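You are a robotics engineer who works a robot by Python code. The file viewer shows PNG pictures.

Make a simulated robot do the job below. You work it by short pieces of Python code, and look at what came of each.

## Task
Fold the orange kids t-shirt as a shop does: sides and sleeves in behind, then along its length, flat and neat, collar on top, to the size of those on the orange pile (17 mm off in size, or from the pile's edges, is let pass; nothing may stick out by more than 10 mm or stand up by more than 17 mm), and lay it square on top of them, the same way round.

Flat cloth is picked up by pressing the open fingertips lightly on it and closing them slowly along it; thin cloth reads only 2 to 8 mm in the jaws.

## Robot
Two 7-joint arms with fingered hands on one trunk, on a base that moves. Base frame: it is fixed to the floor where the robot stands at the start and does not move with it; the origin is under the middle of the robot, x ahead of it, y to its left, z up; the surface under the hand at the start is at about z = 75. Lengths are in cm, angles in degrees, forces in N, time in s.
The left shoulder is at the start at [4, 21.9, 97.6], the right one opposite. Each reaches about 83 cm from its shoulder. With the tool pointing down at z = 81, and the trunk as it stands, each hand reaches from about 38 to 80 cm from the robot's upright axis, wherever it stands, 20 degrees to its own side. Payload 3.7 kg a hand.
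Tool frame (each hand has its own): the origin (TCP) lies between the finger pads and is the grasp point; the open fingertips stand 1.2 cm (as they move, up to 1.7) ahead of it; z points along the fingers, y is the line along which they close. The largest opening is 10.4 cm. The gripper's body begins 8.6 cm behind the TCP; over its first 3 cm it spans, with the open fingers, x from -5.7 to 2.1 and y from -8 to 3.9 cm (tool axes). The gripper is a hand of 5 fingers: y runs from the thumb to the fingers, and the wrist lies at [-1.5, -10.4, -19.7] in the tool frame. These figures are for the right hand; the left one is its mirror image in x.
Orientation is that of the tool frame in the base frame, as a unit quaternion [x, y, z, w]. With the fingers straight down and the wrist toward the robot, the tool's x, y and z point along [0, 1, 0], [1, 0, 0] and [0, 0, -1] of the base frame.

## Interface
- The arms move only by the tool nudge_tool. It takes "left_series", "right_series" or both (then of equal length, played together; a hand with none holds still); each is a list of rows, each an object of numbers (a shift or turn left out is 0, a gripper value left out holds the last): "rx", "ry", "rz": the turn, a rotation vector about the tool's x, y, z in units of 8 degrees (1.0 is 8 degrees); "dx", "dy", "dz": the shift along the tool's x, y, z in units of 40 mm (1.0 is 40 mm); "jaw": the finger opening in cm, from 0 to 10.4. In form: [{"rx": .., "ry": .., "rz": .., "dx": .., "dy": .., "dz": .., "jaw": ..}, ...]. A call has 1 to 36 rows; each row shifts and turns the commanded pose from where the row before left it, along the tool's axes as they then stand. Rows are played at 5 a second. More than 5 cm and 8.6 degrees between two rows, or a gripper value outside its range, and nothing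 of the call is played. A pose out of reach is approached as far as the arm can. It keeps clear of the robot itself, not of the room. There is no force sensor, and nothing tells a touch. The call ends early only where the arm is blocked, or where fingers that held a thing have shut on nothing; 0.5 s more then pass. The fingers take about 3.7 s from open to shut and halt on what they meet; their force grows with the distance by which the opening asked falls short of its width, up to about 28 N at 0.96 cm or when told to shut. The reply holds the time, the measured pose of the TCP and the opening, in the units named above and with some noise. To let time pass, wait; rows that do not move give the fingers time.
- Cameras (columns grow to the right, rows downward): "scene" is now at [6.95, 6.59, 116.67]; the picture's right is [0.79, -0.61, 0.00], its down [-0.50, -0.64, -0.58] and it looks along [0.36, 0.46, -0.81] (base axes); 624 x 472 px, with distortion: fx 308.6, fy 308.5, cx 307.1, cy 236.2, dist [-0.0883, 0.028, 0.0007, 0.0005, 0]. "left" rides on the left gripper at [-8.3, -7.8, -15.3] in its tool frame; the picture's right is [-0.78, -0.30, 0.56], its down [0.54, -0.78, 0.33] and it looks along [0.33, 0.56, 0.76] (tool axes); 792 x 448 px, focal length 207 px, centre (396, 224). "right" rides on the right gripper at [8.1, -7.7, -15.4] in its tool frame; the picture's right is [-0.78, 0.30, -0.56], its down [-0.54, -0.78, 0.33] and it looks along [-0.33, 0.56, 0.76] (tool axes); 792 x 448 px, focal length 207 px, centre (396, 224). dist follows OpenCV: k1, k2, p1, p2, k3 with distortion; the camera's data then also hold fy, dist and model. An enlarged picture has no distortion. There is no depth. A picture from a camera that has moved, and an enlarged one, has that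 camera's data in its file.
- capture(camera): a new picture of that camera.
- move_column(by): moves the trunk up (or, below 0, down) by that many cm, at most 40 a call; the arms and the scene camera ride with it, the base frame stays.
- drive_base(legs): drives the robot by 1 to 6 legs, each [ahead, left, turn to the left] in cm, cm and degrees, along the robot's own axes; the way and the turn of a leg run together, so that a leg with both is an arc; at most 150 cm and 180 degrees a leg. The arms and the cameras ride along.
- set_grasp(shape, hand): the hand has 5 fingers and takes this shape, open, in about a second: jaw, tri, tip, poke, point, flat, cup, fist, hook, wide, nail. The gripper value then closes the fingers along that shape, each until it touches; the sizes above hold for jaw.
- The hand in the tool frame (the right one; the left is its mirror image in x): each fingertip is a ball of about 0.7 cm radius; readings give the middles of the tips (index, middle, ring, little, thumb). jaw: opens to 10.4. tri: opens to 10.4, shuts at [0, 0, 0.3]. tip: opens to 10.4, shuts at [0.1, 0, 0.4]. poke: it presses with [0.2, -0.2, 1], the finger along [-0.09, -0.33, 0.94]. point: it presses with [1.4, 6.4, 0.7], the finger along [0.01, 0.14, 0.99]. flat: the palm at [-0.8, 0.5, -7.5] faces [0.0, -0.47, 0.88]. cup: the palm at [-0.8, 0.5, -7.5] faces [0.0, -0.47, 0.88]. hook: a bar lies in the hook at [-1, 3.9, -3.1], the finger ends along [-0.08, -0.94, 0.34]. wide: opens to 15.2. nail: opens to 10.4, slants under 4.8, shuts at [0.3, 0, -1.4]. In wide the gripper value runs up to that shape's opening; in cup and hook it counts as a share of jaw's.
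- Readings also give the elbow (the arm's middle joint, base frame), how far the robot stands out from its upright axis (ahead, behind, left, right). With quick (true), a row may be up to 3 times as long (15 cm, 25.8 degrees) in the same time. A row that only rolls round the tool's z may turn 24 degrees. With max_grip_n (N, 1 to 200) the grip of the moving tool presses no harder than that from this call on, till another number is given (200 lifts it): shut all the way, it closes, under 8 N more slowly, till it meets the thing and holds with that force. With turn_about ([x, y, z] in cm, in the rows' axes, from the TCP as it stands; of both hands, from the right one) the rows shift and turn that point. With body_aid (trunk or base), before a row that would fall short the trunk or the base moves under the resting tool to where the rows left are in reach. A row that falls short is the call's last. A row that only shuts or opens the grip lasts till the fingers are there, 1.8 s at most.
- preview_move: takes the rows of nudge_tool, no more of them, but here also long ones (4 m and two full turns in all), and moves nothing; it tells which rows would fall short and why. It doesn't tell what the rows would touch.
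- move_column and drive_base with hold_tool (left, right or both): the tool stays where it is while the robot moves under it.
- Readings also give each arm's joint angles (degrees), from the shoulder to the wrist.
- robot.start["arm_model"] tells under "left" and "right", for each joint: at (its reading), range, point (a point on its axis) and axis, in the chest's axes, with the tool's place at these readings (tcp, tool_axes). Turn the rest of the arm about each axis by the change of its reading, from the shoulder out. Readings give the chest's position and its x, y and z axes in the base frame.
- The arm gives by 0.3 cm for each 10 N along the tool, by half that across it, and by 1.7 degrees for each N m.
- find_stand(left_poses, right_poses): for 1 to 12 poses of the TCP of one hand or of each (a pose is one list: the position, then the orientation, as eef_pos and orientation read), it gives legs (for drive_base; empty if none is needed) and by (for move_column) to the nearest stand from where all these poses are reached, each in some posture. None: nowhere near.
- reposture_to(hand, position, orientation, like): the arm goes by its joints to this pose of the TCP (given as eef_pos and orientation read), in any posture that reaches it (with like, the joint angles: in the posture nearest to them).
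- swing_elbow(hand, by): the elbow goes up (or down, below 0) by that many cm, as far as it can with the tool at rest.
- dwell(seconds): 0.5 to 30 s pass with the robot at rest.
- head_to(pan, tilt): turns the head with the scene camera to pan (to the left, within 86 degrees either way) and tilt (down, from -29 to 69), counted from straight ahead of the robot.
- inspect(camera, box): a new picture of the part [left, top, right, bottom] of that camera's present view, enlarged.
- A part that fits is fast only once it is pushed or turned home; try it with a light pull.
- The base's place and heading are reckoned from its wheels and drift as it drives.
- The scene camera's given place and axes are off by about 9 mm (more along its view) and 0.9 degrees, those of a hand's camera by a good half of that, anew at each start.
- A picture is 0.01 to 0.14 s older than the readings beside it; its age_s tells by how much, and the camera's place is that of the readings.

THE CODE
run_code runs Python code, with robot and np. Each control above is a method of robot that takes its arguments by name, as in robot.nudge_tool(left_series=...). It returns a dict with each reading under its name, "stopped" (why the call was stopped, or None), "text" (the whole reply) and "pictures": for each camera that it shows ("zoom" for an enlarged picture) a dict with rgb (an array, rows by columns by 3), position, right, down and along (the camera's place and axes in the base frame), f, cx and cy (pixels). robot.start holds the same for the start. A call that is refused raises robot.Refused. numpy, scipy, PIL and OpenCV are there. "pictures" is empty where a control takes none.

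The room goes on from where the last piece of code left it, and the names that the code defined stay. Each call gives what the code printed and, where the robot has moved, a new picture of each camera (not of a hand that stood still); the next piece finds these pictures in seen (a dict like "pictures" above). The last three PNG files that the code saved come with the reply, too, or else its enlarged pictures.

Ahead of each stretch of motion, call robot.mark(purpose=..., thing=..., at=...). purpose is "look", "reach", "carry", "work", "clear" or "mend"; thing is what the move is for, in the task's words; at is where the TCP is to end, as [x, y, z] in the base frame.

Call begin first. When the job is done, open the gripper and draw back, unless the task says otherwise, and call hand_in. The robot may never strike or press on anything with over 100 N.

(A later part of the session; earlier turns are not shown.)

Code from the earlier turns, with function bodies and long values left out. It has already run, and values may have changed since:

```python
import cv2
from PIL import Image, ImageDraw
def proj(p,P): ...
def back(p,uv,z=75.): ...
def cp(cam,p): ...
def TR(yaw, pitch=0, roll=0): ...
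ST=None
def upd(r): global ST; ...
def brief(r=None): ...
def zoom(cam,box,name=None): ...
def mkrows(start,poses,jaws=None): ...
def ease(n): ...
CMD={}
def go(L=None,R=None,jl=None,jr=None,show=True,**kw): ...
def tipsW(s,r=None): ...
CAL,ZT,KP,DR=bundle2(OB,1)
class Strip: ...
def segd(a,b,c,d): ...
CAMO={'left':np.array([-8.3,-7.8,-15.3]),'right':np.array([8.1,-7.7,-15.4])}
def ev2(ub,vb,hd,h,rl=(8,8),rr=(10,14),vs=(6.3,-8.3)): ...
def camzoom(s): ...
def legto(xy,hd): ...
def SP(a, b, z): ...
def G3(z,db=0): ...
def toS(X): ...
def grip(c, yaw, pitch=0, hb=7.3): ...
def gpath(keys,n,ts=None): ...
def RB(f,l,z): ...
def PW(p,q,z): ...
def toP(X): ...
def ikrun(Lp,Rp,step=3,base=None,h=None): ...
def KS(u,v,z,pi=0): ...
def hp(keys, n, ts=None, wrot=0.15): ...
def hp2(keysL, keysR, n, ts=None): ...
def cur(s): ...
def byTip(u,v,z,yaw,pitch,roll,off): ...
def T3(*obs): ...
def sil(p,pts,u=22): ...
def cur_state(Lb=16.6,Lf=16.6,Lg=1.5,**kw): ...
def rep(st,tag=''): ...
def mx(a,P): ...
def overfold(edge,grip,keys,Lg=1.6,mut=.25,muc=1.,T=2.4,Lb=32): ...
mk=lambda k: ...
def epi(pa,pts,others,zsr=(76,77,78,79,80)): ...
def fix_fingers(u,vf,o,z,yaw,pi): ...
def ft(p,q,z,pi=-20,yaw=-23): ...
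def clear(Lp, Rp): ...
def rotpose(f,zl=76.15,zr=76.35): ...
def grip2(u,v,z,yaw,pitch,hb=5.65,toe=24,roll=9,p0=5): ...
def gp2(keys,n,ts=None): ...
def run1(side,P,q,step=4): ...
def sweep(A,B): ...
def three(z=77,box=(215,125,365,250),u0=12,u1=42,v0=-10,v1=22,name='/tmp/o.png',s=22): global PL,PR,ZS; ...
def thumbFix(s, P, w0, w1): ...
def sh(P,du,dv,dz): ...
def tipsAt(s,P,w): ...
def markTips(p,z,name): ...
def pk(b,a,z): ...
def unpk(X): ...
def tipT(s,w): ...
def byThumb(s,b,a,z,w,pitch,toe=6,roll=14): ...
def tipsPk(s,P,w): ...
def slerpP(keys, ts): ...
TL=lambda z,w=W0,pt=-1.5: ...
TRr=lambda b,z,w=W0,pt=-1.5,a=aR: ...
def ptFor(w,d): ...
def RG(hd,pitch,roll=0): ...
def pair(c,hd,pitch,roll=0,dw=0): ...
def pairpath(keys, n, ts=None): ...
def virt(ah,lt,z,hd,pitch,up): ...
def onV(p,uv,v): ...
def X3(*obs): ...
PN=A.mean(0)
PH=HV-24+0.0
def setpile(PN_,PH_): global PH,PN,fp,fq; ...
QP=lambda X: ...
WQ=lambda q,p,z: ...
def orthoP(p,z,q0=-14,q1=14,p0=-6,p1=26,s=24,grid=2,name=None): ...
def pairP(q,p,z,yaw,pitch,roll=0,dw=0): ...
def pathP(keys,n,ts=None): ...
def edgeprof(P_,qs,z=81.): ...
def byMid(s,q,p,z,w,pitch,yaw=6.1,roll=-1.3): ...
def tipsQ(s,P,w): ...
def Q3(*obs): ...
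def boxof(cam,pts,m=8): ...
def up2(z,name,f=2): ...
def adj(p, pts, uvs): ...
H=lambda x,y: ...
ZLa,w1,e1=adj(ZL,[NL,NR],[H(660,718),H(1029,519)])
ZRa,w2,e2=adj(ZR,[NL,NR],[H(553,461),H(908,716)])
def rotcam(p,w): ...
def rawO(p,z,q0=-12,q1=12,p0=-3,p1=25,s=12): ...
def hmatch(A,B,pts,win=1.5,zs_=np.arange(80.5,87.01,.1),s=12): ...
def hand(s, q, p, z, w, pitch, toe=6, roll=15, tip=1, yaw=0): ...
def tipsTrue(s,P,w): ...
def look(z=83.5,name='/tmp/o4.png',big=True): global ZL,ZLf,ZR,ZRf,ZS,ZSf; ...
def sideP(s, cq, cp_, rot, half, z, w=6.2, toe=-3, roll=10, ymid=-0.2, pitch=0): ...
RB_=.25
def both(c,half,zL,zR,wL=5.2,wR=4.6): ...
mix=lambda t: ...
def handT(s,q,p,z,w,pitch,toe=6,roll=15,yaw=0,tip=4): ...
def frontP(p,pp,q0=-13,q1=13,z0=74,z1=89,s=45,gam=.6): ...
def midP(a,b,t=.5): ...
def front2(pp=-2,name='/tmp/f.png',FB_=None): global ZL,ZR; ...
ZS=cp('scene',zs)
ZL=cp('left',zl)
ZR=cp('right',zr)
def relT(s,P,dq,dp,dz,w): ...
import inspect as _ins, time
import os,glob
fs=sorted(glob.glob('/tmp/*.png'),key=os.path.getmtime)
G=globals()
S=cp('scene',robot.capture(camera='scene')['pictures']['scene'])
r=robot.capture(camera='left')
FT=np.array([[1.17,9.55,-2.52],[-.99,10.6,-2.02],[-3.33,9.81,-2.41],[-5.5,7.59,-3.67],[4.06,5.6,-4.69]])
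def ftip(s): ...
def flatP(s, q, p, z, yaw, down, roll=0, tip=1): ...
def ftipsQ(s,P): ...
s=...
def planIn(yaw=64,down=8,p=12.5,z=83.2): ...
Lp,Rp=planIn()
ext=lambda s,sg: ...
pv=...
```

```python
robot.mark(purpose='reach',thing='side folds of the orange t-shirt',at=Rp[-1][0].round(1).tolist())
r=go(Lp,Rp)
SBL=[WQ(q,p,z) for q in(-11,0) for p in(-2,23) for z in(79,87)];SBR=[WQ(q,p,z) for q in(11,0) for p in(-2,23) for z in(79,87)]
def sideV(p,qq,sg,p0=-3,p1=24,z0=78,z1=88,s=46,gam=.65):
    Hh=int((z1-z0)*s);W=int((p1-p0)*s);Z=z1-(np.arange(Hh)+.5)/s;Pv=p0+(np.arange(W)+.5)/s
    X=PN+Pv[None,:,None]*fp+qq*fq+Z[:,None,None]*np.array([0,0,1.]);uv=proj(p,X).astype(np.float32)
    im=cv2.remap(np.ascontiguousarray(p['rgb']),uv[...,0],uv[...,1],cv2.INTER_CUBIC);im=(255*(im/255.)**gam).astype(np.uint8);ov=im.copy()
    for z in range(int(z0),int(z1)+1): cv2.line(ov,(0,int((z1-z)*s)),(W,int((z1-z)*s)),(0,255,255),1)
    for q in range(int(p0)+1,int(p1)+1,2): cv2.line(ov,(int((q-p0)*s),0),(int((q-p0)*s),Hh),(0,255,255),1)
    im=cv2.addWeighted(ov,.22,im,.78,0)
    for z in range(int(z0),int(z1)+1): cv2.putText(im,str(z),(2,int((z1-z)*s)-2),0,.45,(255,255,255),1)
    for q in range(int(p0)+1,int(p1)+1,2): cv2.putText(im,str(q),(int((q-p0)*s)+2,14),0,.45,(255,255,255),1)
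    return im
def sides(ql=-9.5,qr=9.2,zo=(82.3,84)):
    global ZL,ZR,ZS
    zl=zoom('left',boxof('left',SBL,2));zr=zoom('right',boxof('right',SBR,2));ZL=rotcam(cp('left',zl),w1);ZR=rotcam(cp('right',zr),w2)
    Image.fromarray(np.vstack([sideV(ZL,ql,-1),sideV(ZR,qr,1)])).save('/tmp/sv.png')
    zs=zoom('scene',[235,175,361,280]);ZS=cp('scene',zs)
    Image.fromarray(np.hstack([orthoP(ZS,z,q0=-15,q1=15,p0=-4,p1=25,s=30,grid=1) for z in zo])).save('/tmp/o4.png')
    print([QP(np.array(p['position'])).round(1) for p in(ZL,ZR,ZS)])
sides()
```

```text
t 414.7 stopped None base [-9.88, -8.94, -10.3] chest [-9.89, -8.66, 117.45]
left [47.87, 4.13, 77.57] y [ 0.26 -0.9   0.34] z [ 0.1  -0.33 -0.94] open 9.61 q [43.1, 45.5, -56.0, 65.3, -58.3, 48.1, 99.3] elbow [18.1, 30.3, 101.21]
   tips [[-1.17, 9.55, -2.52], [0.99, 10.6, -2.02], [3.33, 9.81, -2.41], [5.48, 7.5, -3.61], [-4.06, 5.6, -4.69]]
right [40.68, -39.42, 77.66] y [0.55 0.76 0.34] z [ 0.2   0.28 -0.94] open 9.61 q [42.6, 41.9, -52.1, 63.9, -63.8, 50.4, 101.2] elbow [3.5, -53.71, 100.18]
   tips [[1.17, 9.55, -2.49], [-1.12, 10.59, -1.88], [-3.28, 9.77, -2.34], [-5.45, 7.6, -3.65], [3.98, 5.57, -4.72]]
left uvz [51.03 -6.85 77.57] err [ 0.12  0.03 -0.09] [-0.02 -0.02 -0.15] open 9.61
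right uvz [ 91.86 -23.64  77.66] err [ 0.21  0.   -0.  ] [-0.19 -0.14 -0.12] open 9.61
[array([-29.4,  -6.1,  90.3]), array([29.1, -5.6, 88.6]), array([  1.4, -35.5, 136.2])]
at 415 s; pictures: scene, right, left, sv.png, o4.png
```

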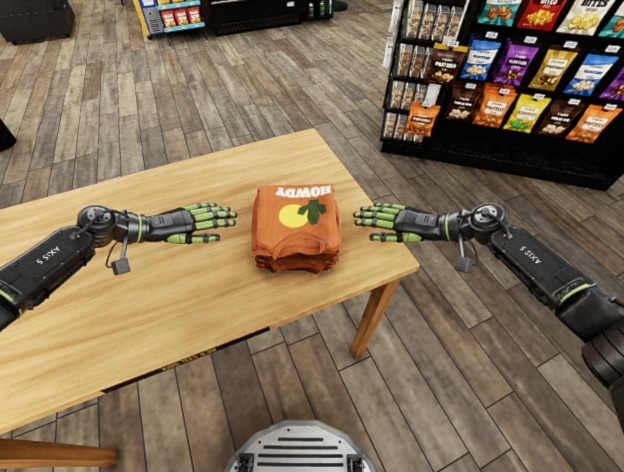

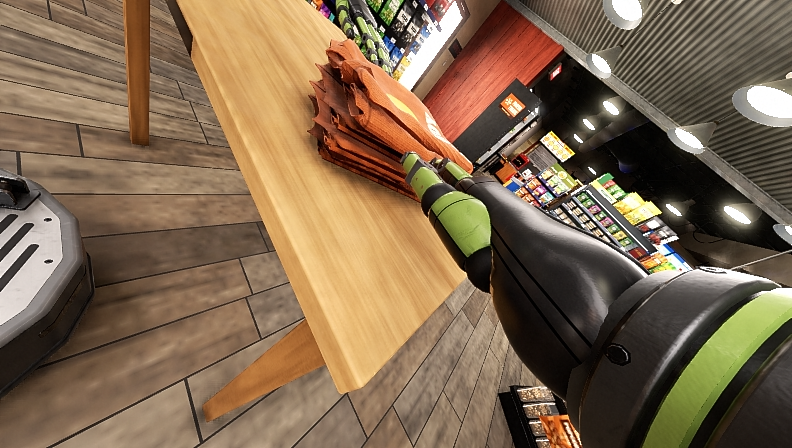

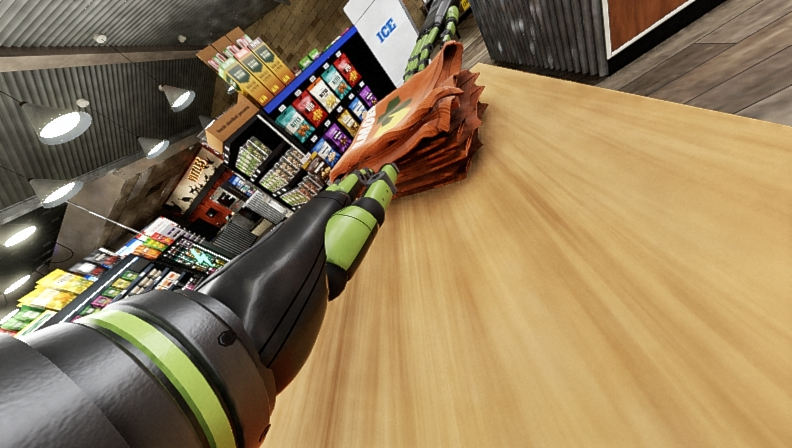

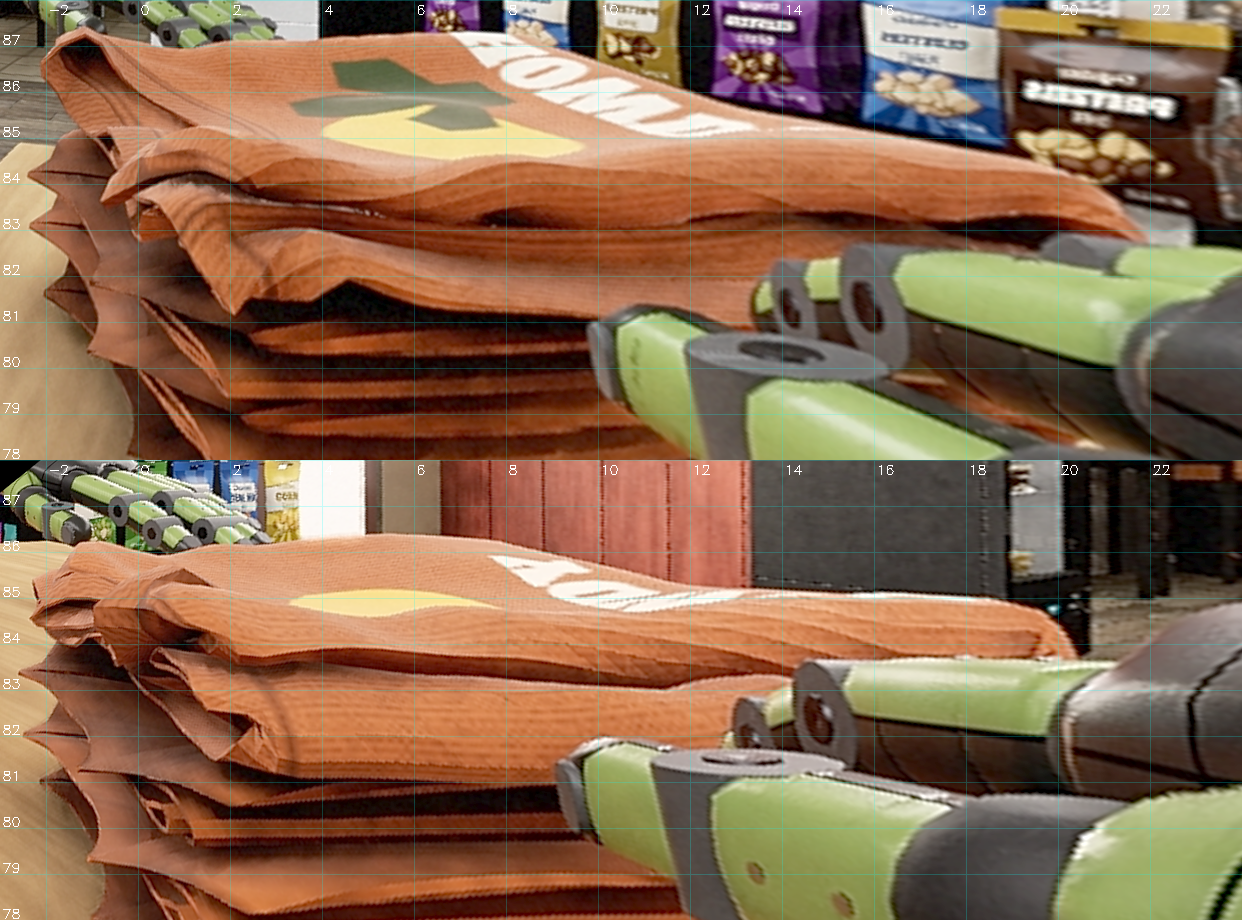

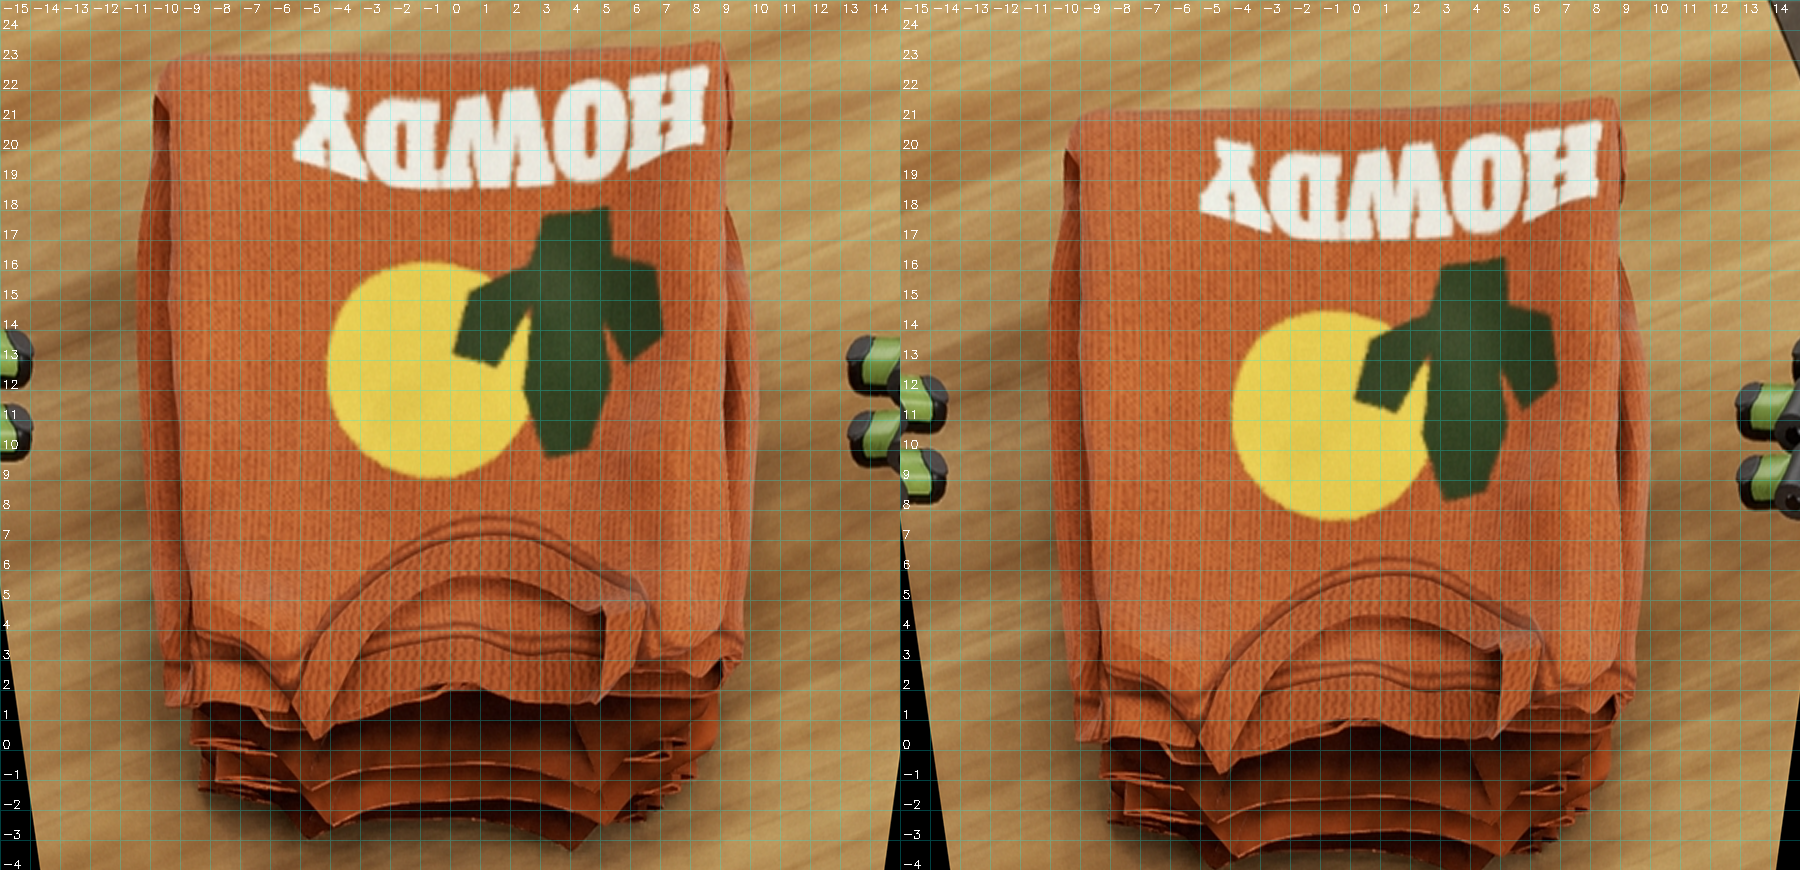

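```python
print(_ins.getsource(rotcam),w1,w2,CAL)
ims=[]
for s in('left','right'):
    T=tipsW(s);z=zoom(s,boxof(s,list(T[[0,4]])+[WQ((-1 if s=='left' else 1)*10,p,82) for p in(4,16)],14));P=cp(s,z)
    ims.append(markTips(P,z,None))
Image.fromarray(np.vstack(ims)).resize((1188,1344),Image.LANCZOS).save('/tmp/zz.png') if ims[0].shape==ims[1].shape else [Image.fromarray(im).resize((im.shape[1]*2,im.shape[0]*2),Image.LANCZOS).save('/tmp/z%d.png'%i) for i,im in enumerate(ims)]
zl=zoom('left',boxof('left',SBL,2));zr=zoom('right',boxof('right',SBR,2))
Image.fromarray(np.vstack([sideV(cp('left',zl),-9.5,-1),sideV(cp('right',zr),9.2,1)])).save('/tmp/sv.png')
```

```text
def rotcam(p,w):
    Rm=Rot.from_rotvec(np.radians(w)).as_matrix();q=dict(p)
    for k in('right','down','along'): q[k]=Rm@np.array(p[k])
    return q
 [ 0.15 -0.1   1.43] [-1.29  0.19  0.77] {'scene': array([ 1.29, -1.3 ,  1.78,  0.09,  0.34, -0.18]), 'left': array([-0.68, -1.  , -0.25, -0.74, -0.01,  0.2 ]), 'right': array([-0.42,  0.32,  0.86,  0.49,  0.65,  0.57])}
at 415 s; pictures: zz.png, sv.png
```

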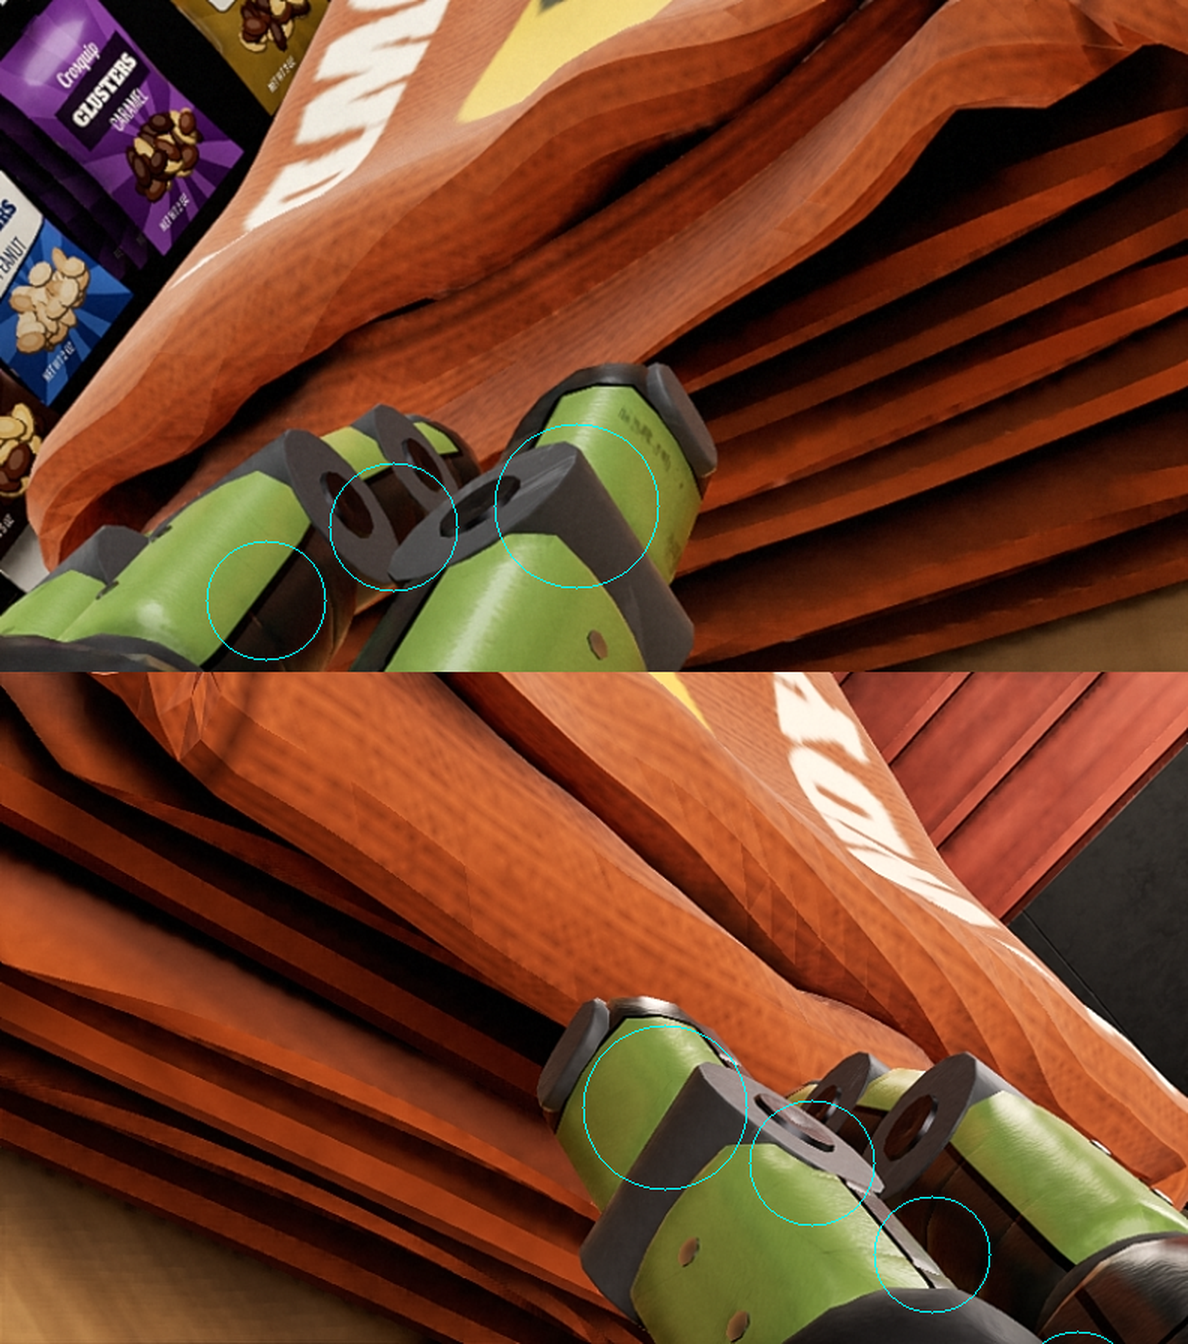

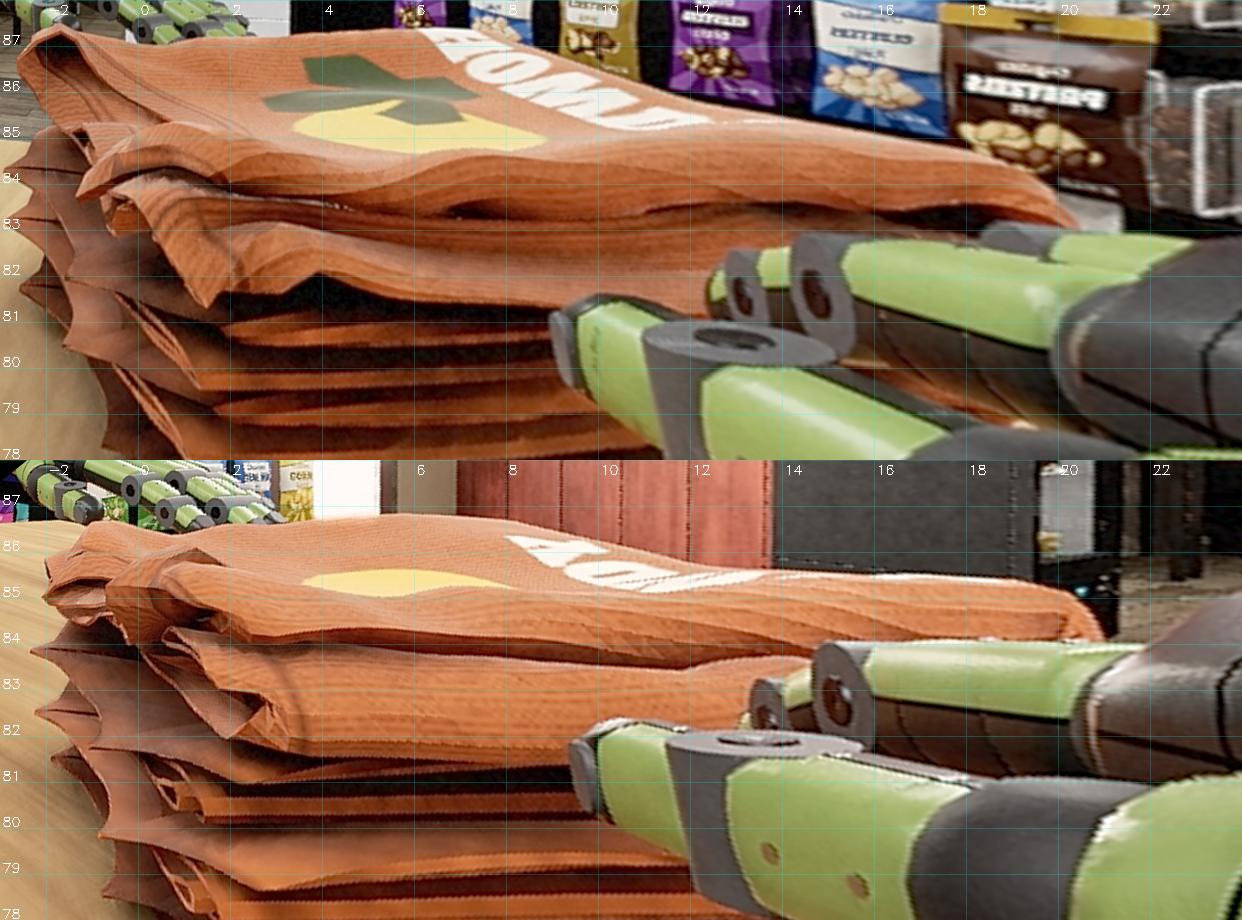

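```python
ZB={'left':.3,'right':.45};QB=.3   # picture height minus told height; told q minus scene q
def tk(s,d,p,z,yaw=64,down=8):
    sg=1 if s=='right' else -1
    return flatP(s,sg*d+QB,p,z-ZB[s],yaw,down)
dl=[13.6,12.4,11.5,10.9,10.4,9.9,9.4,8.9];dr=[13.1,12.0,11.2,10.7,10.2,9.7,9.2,8.7]
zz=[83.3,83.0,82.85,82.85,82.9,82.95,83,83];pp=[12,12.3,12.5,12.5,12.5,12.5,12.5,12.5]
Lp=[tk('left',d,p,z) for d,p,z in zip(dl,pp,zz)];Rp=[tk('right',d,p,z) for d,p,z in zip(dr,pp,zz)]
robot.mark(purpose='work',thing='side folds of the orange t-shirt',at=tk('right',7.3,12.5,83)[0].round(1).tolist())
r=go(Lp,Rp,show=False);sides()
```

```text
left uvz [56.62 -8.31 77.08] err [ 0.1   0.01 -0.08] [ 0.11 -0.1  -0.02] open 9.61
right uvz [ 87.29 -20.92  77.01] err [ 0.17 -0.03 -0.  ] [-0.16 -0.03 -0.1 ] open 9.61
[array([-23.7,  -5.3,  89.8]), array([23.9, -4.8, 87.9]), array([  1.4, -35.6, 136.2])]
at 417 s; pictures: scene, right, left, sv.png, o4.png
```

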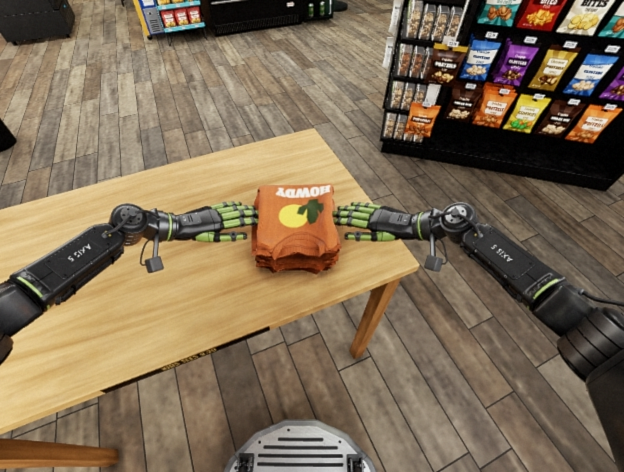

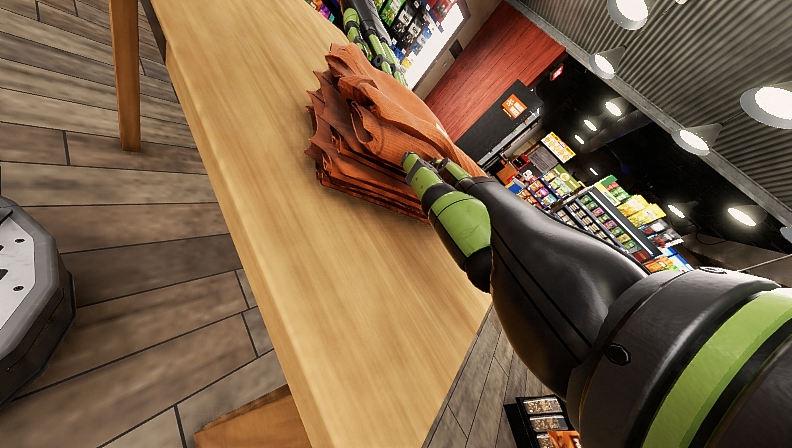

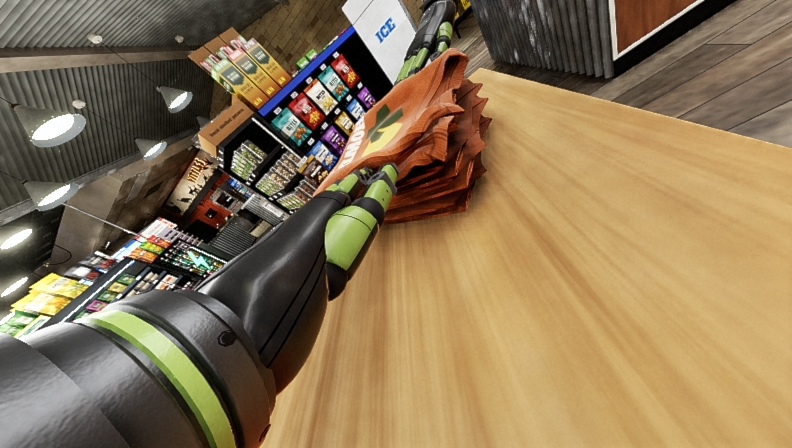

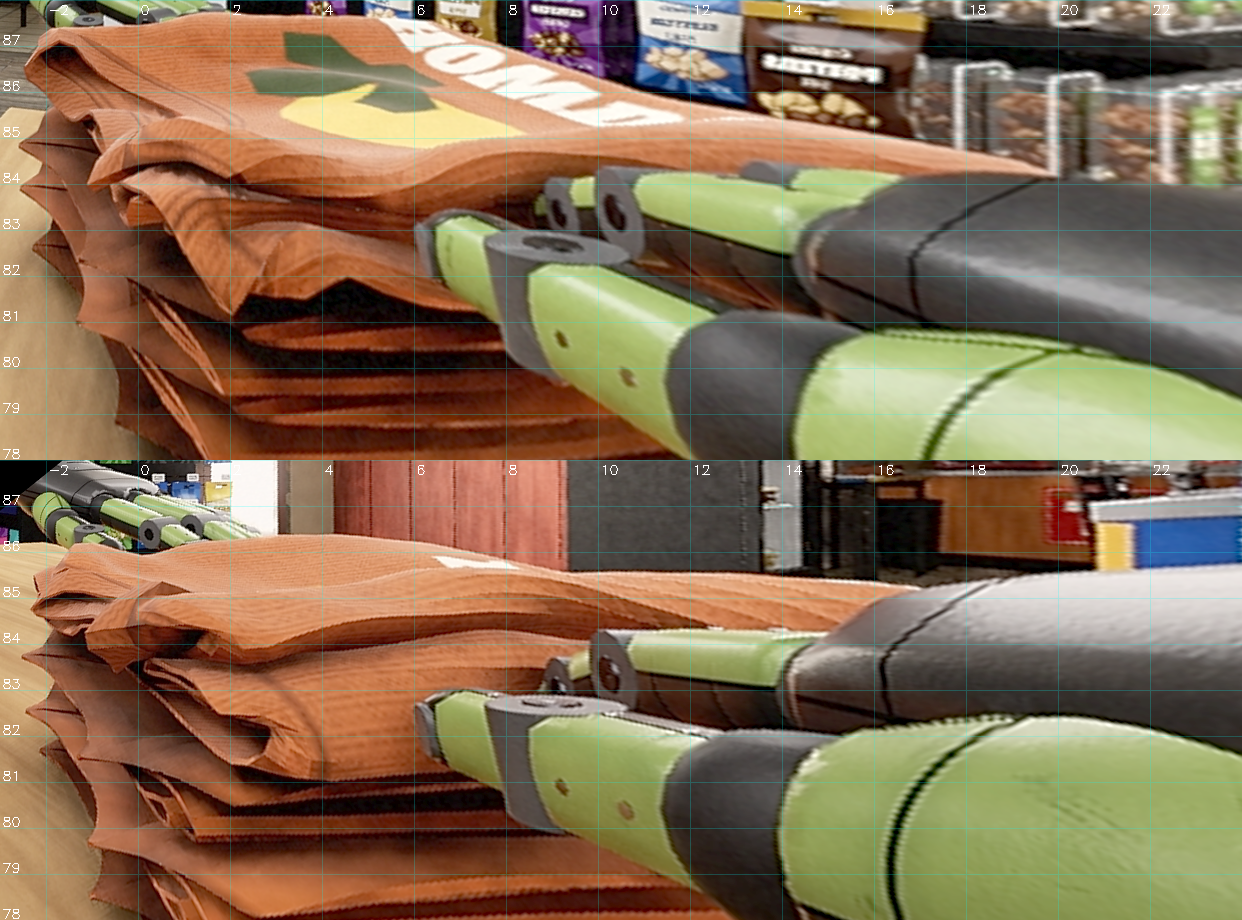

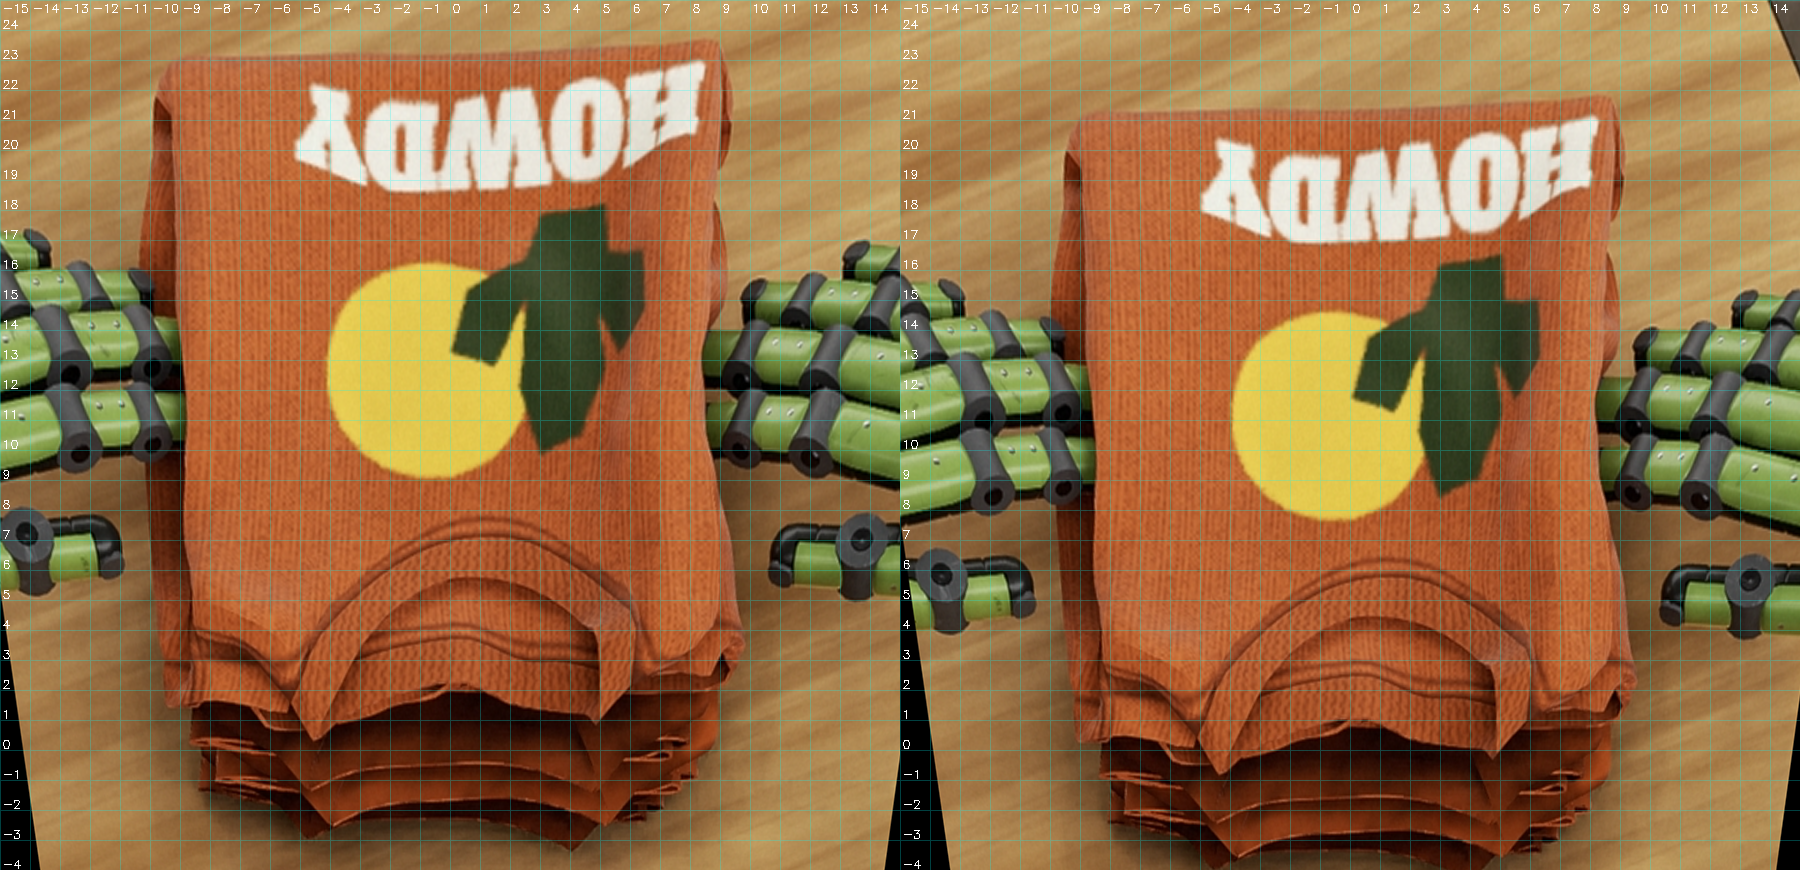

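```python
Lp=[tk('left',d,12.5,z,64,dn) for d,z,dn in[(8.8,82.75,7),(8.6,82.5,6),(8.15,82.45,5),(7.7,82.45,4),(7.25,82.45,4),(6.8,82.45,4)]]
Rp=[tk('right',d,12.5,z,64,dn) for d,z,dn in[(8.45,83.2,7),(8.15,83.4,6),(7.8,83.55,5),(7.45,83.6,4),(7.1,83.6,3),(6.8,83.55,3)]]
r=go(Lp,Rp,show=False);sides(-8.5,8)
```

```text
left uvz [58.91 -9.1  75.96] err [ 0.08  0.07 -0.02] [-0.34  0.3   0.01] open 9.61
right uvz [ 85.17 -19.81  76.83] err [ 0.16 -0.02  0.06] [-0.02  0.22 -0.26] open 9.61
[array([-22.1,  -5.5,  87.8]), array([22.3, -4.9, 86.7]), array([  1.4, -35.6, 136.3])]
at 419 s; pictures: scene, right, left, sv.png, o4.png
```

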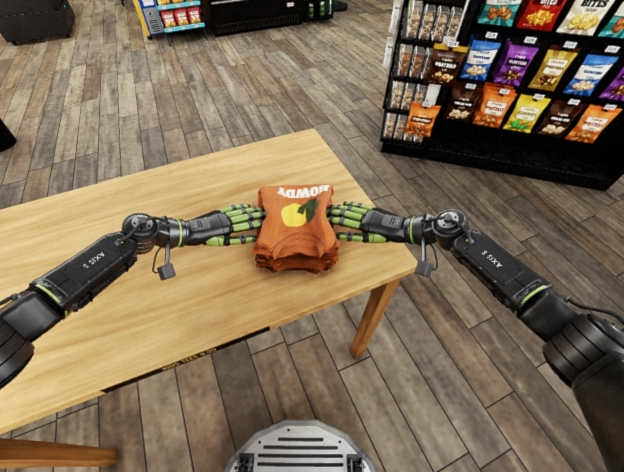

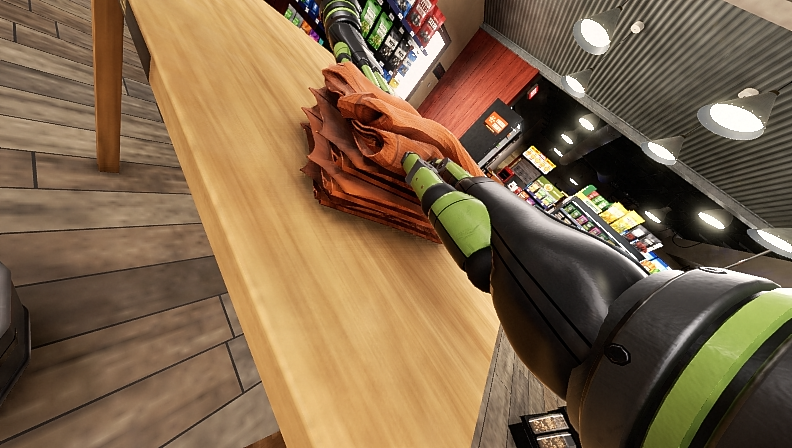

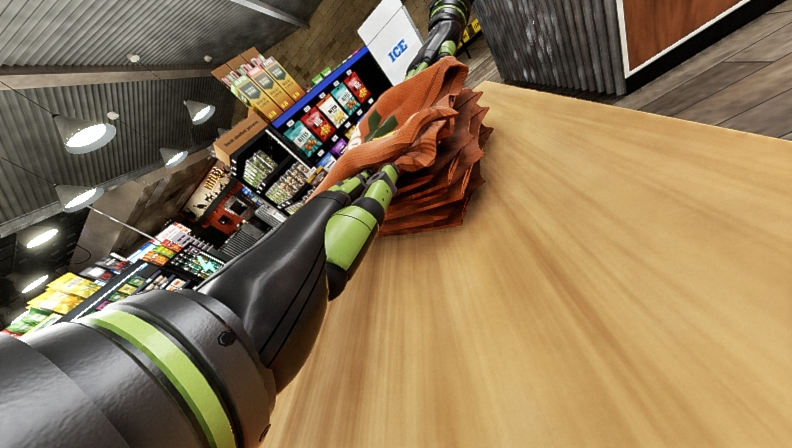

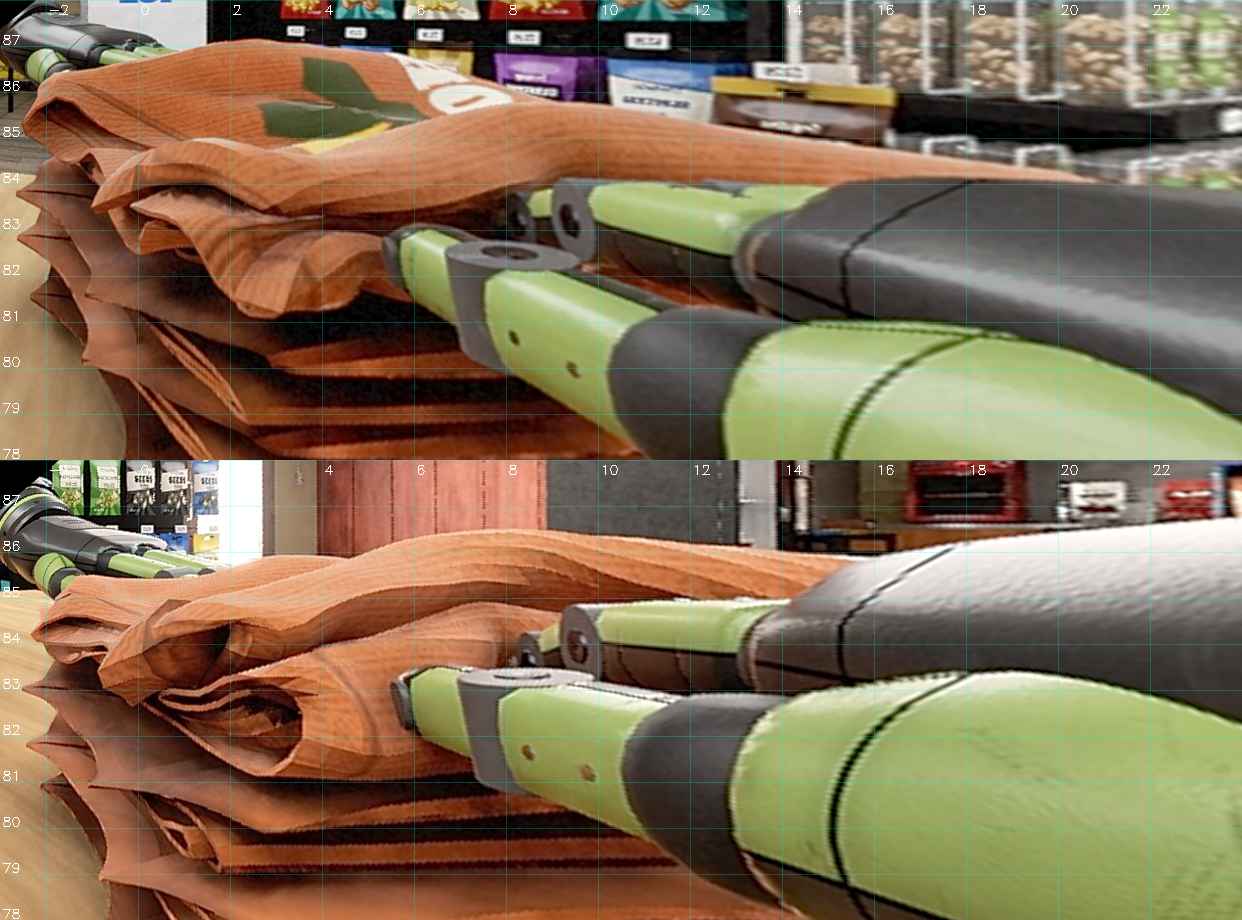

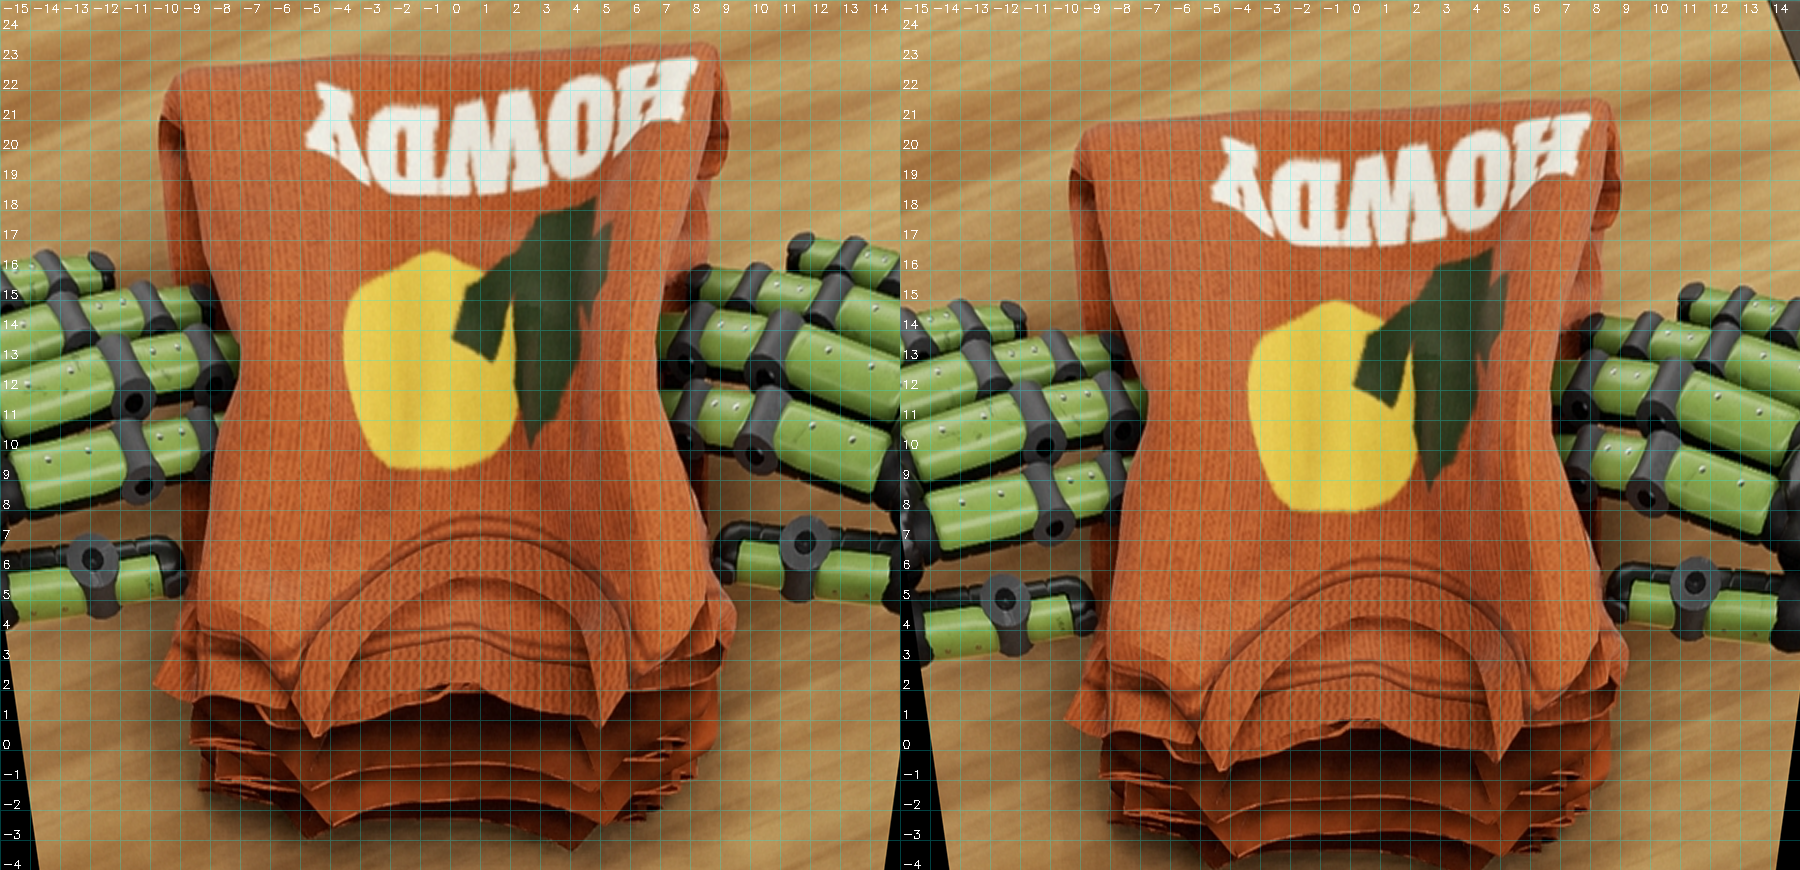

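```python
Lp=[tk('left',d,12.5,z,64,dn) for d,z,dn in[(6.8,82.9,5),(7.1,83.3,6),(7.8,83.45,7),(8.7,83.5,8),(9.7,83.5,8),(10.8,83.4,8),(11.8,83.2,7),(12.4,82.9,6)]]
Rp=[tk('right',d,12.5,z,64,dn) for d,z,dn in[(6.9,83.8,4),(7.3,83.95,5),(7.9,84.0,6),(8.7,83.9,7),(9.6,83.8,8),(10.6,83.6,8),(11.5,83.3,7),(12.1,83.0,6)]]
r=go(Lp,Rp,show=False);sides(-9,8.7)
```

```text
left uvz [53.56 -7.02 76.66] err [ 0.03  0.02 -0.08] [-0.18  0.17  0.1 ] open 9.61
right uvz [ 90.28 -22.08  76.7 ] err [ 0.15 -0.02  0.01] [-0.06 -0.03 -0.13] open 0.0
[array([-27.5,  -5.5,  88.9]), array([27.4, -4.9, 87.2]), array([  1.4, -35.6, 136.2])]
at 422 s; pictures: scene, right, left, sv.png, o4.png
```

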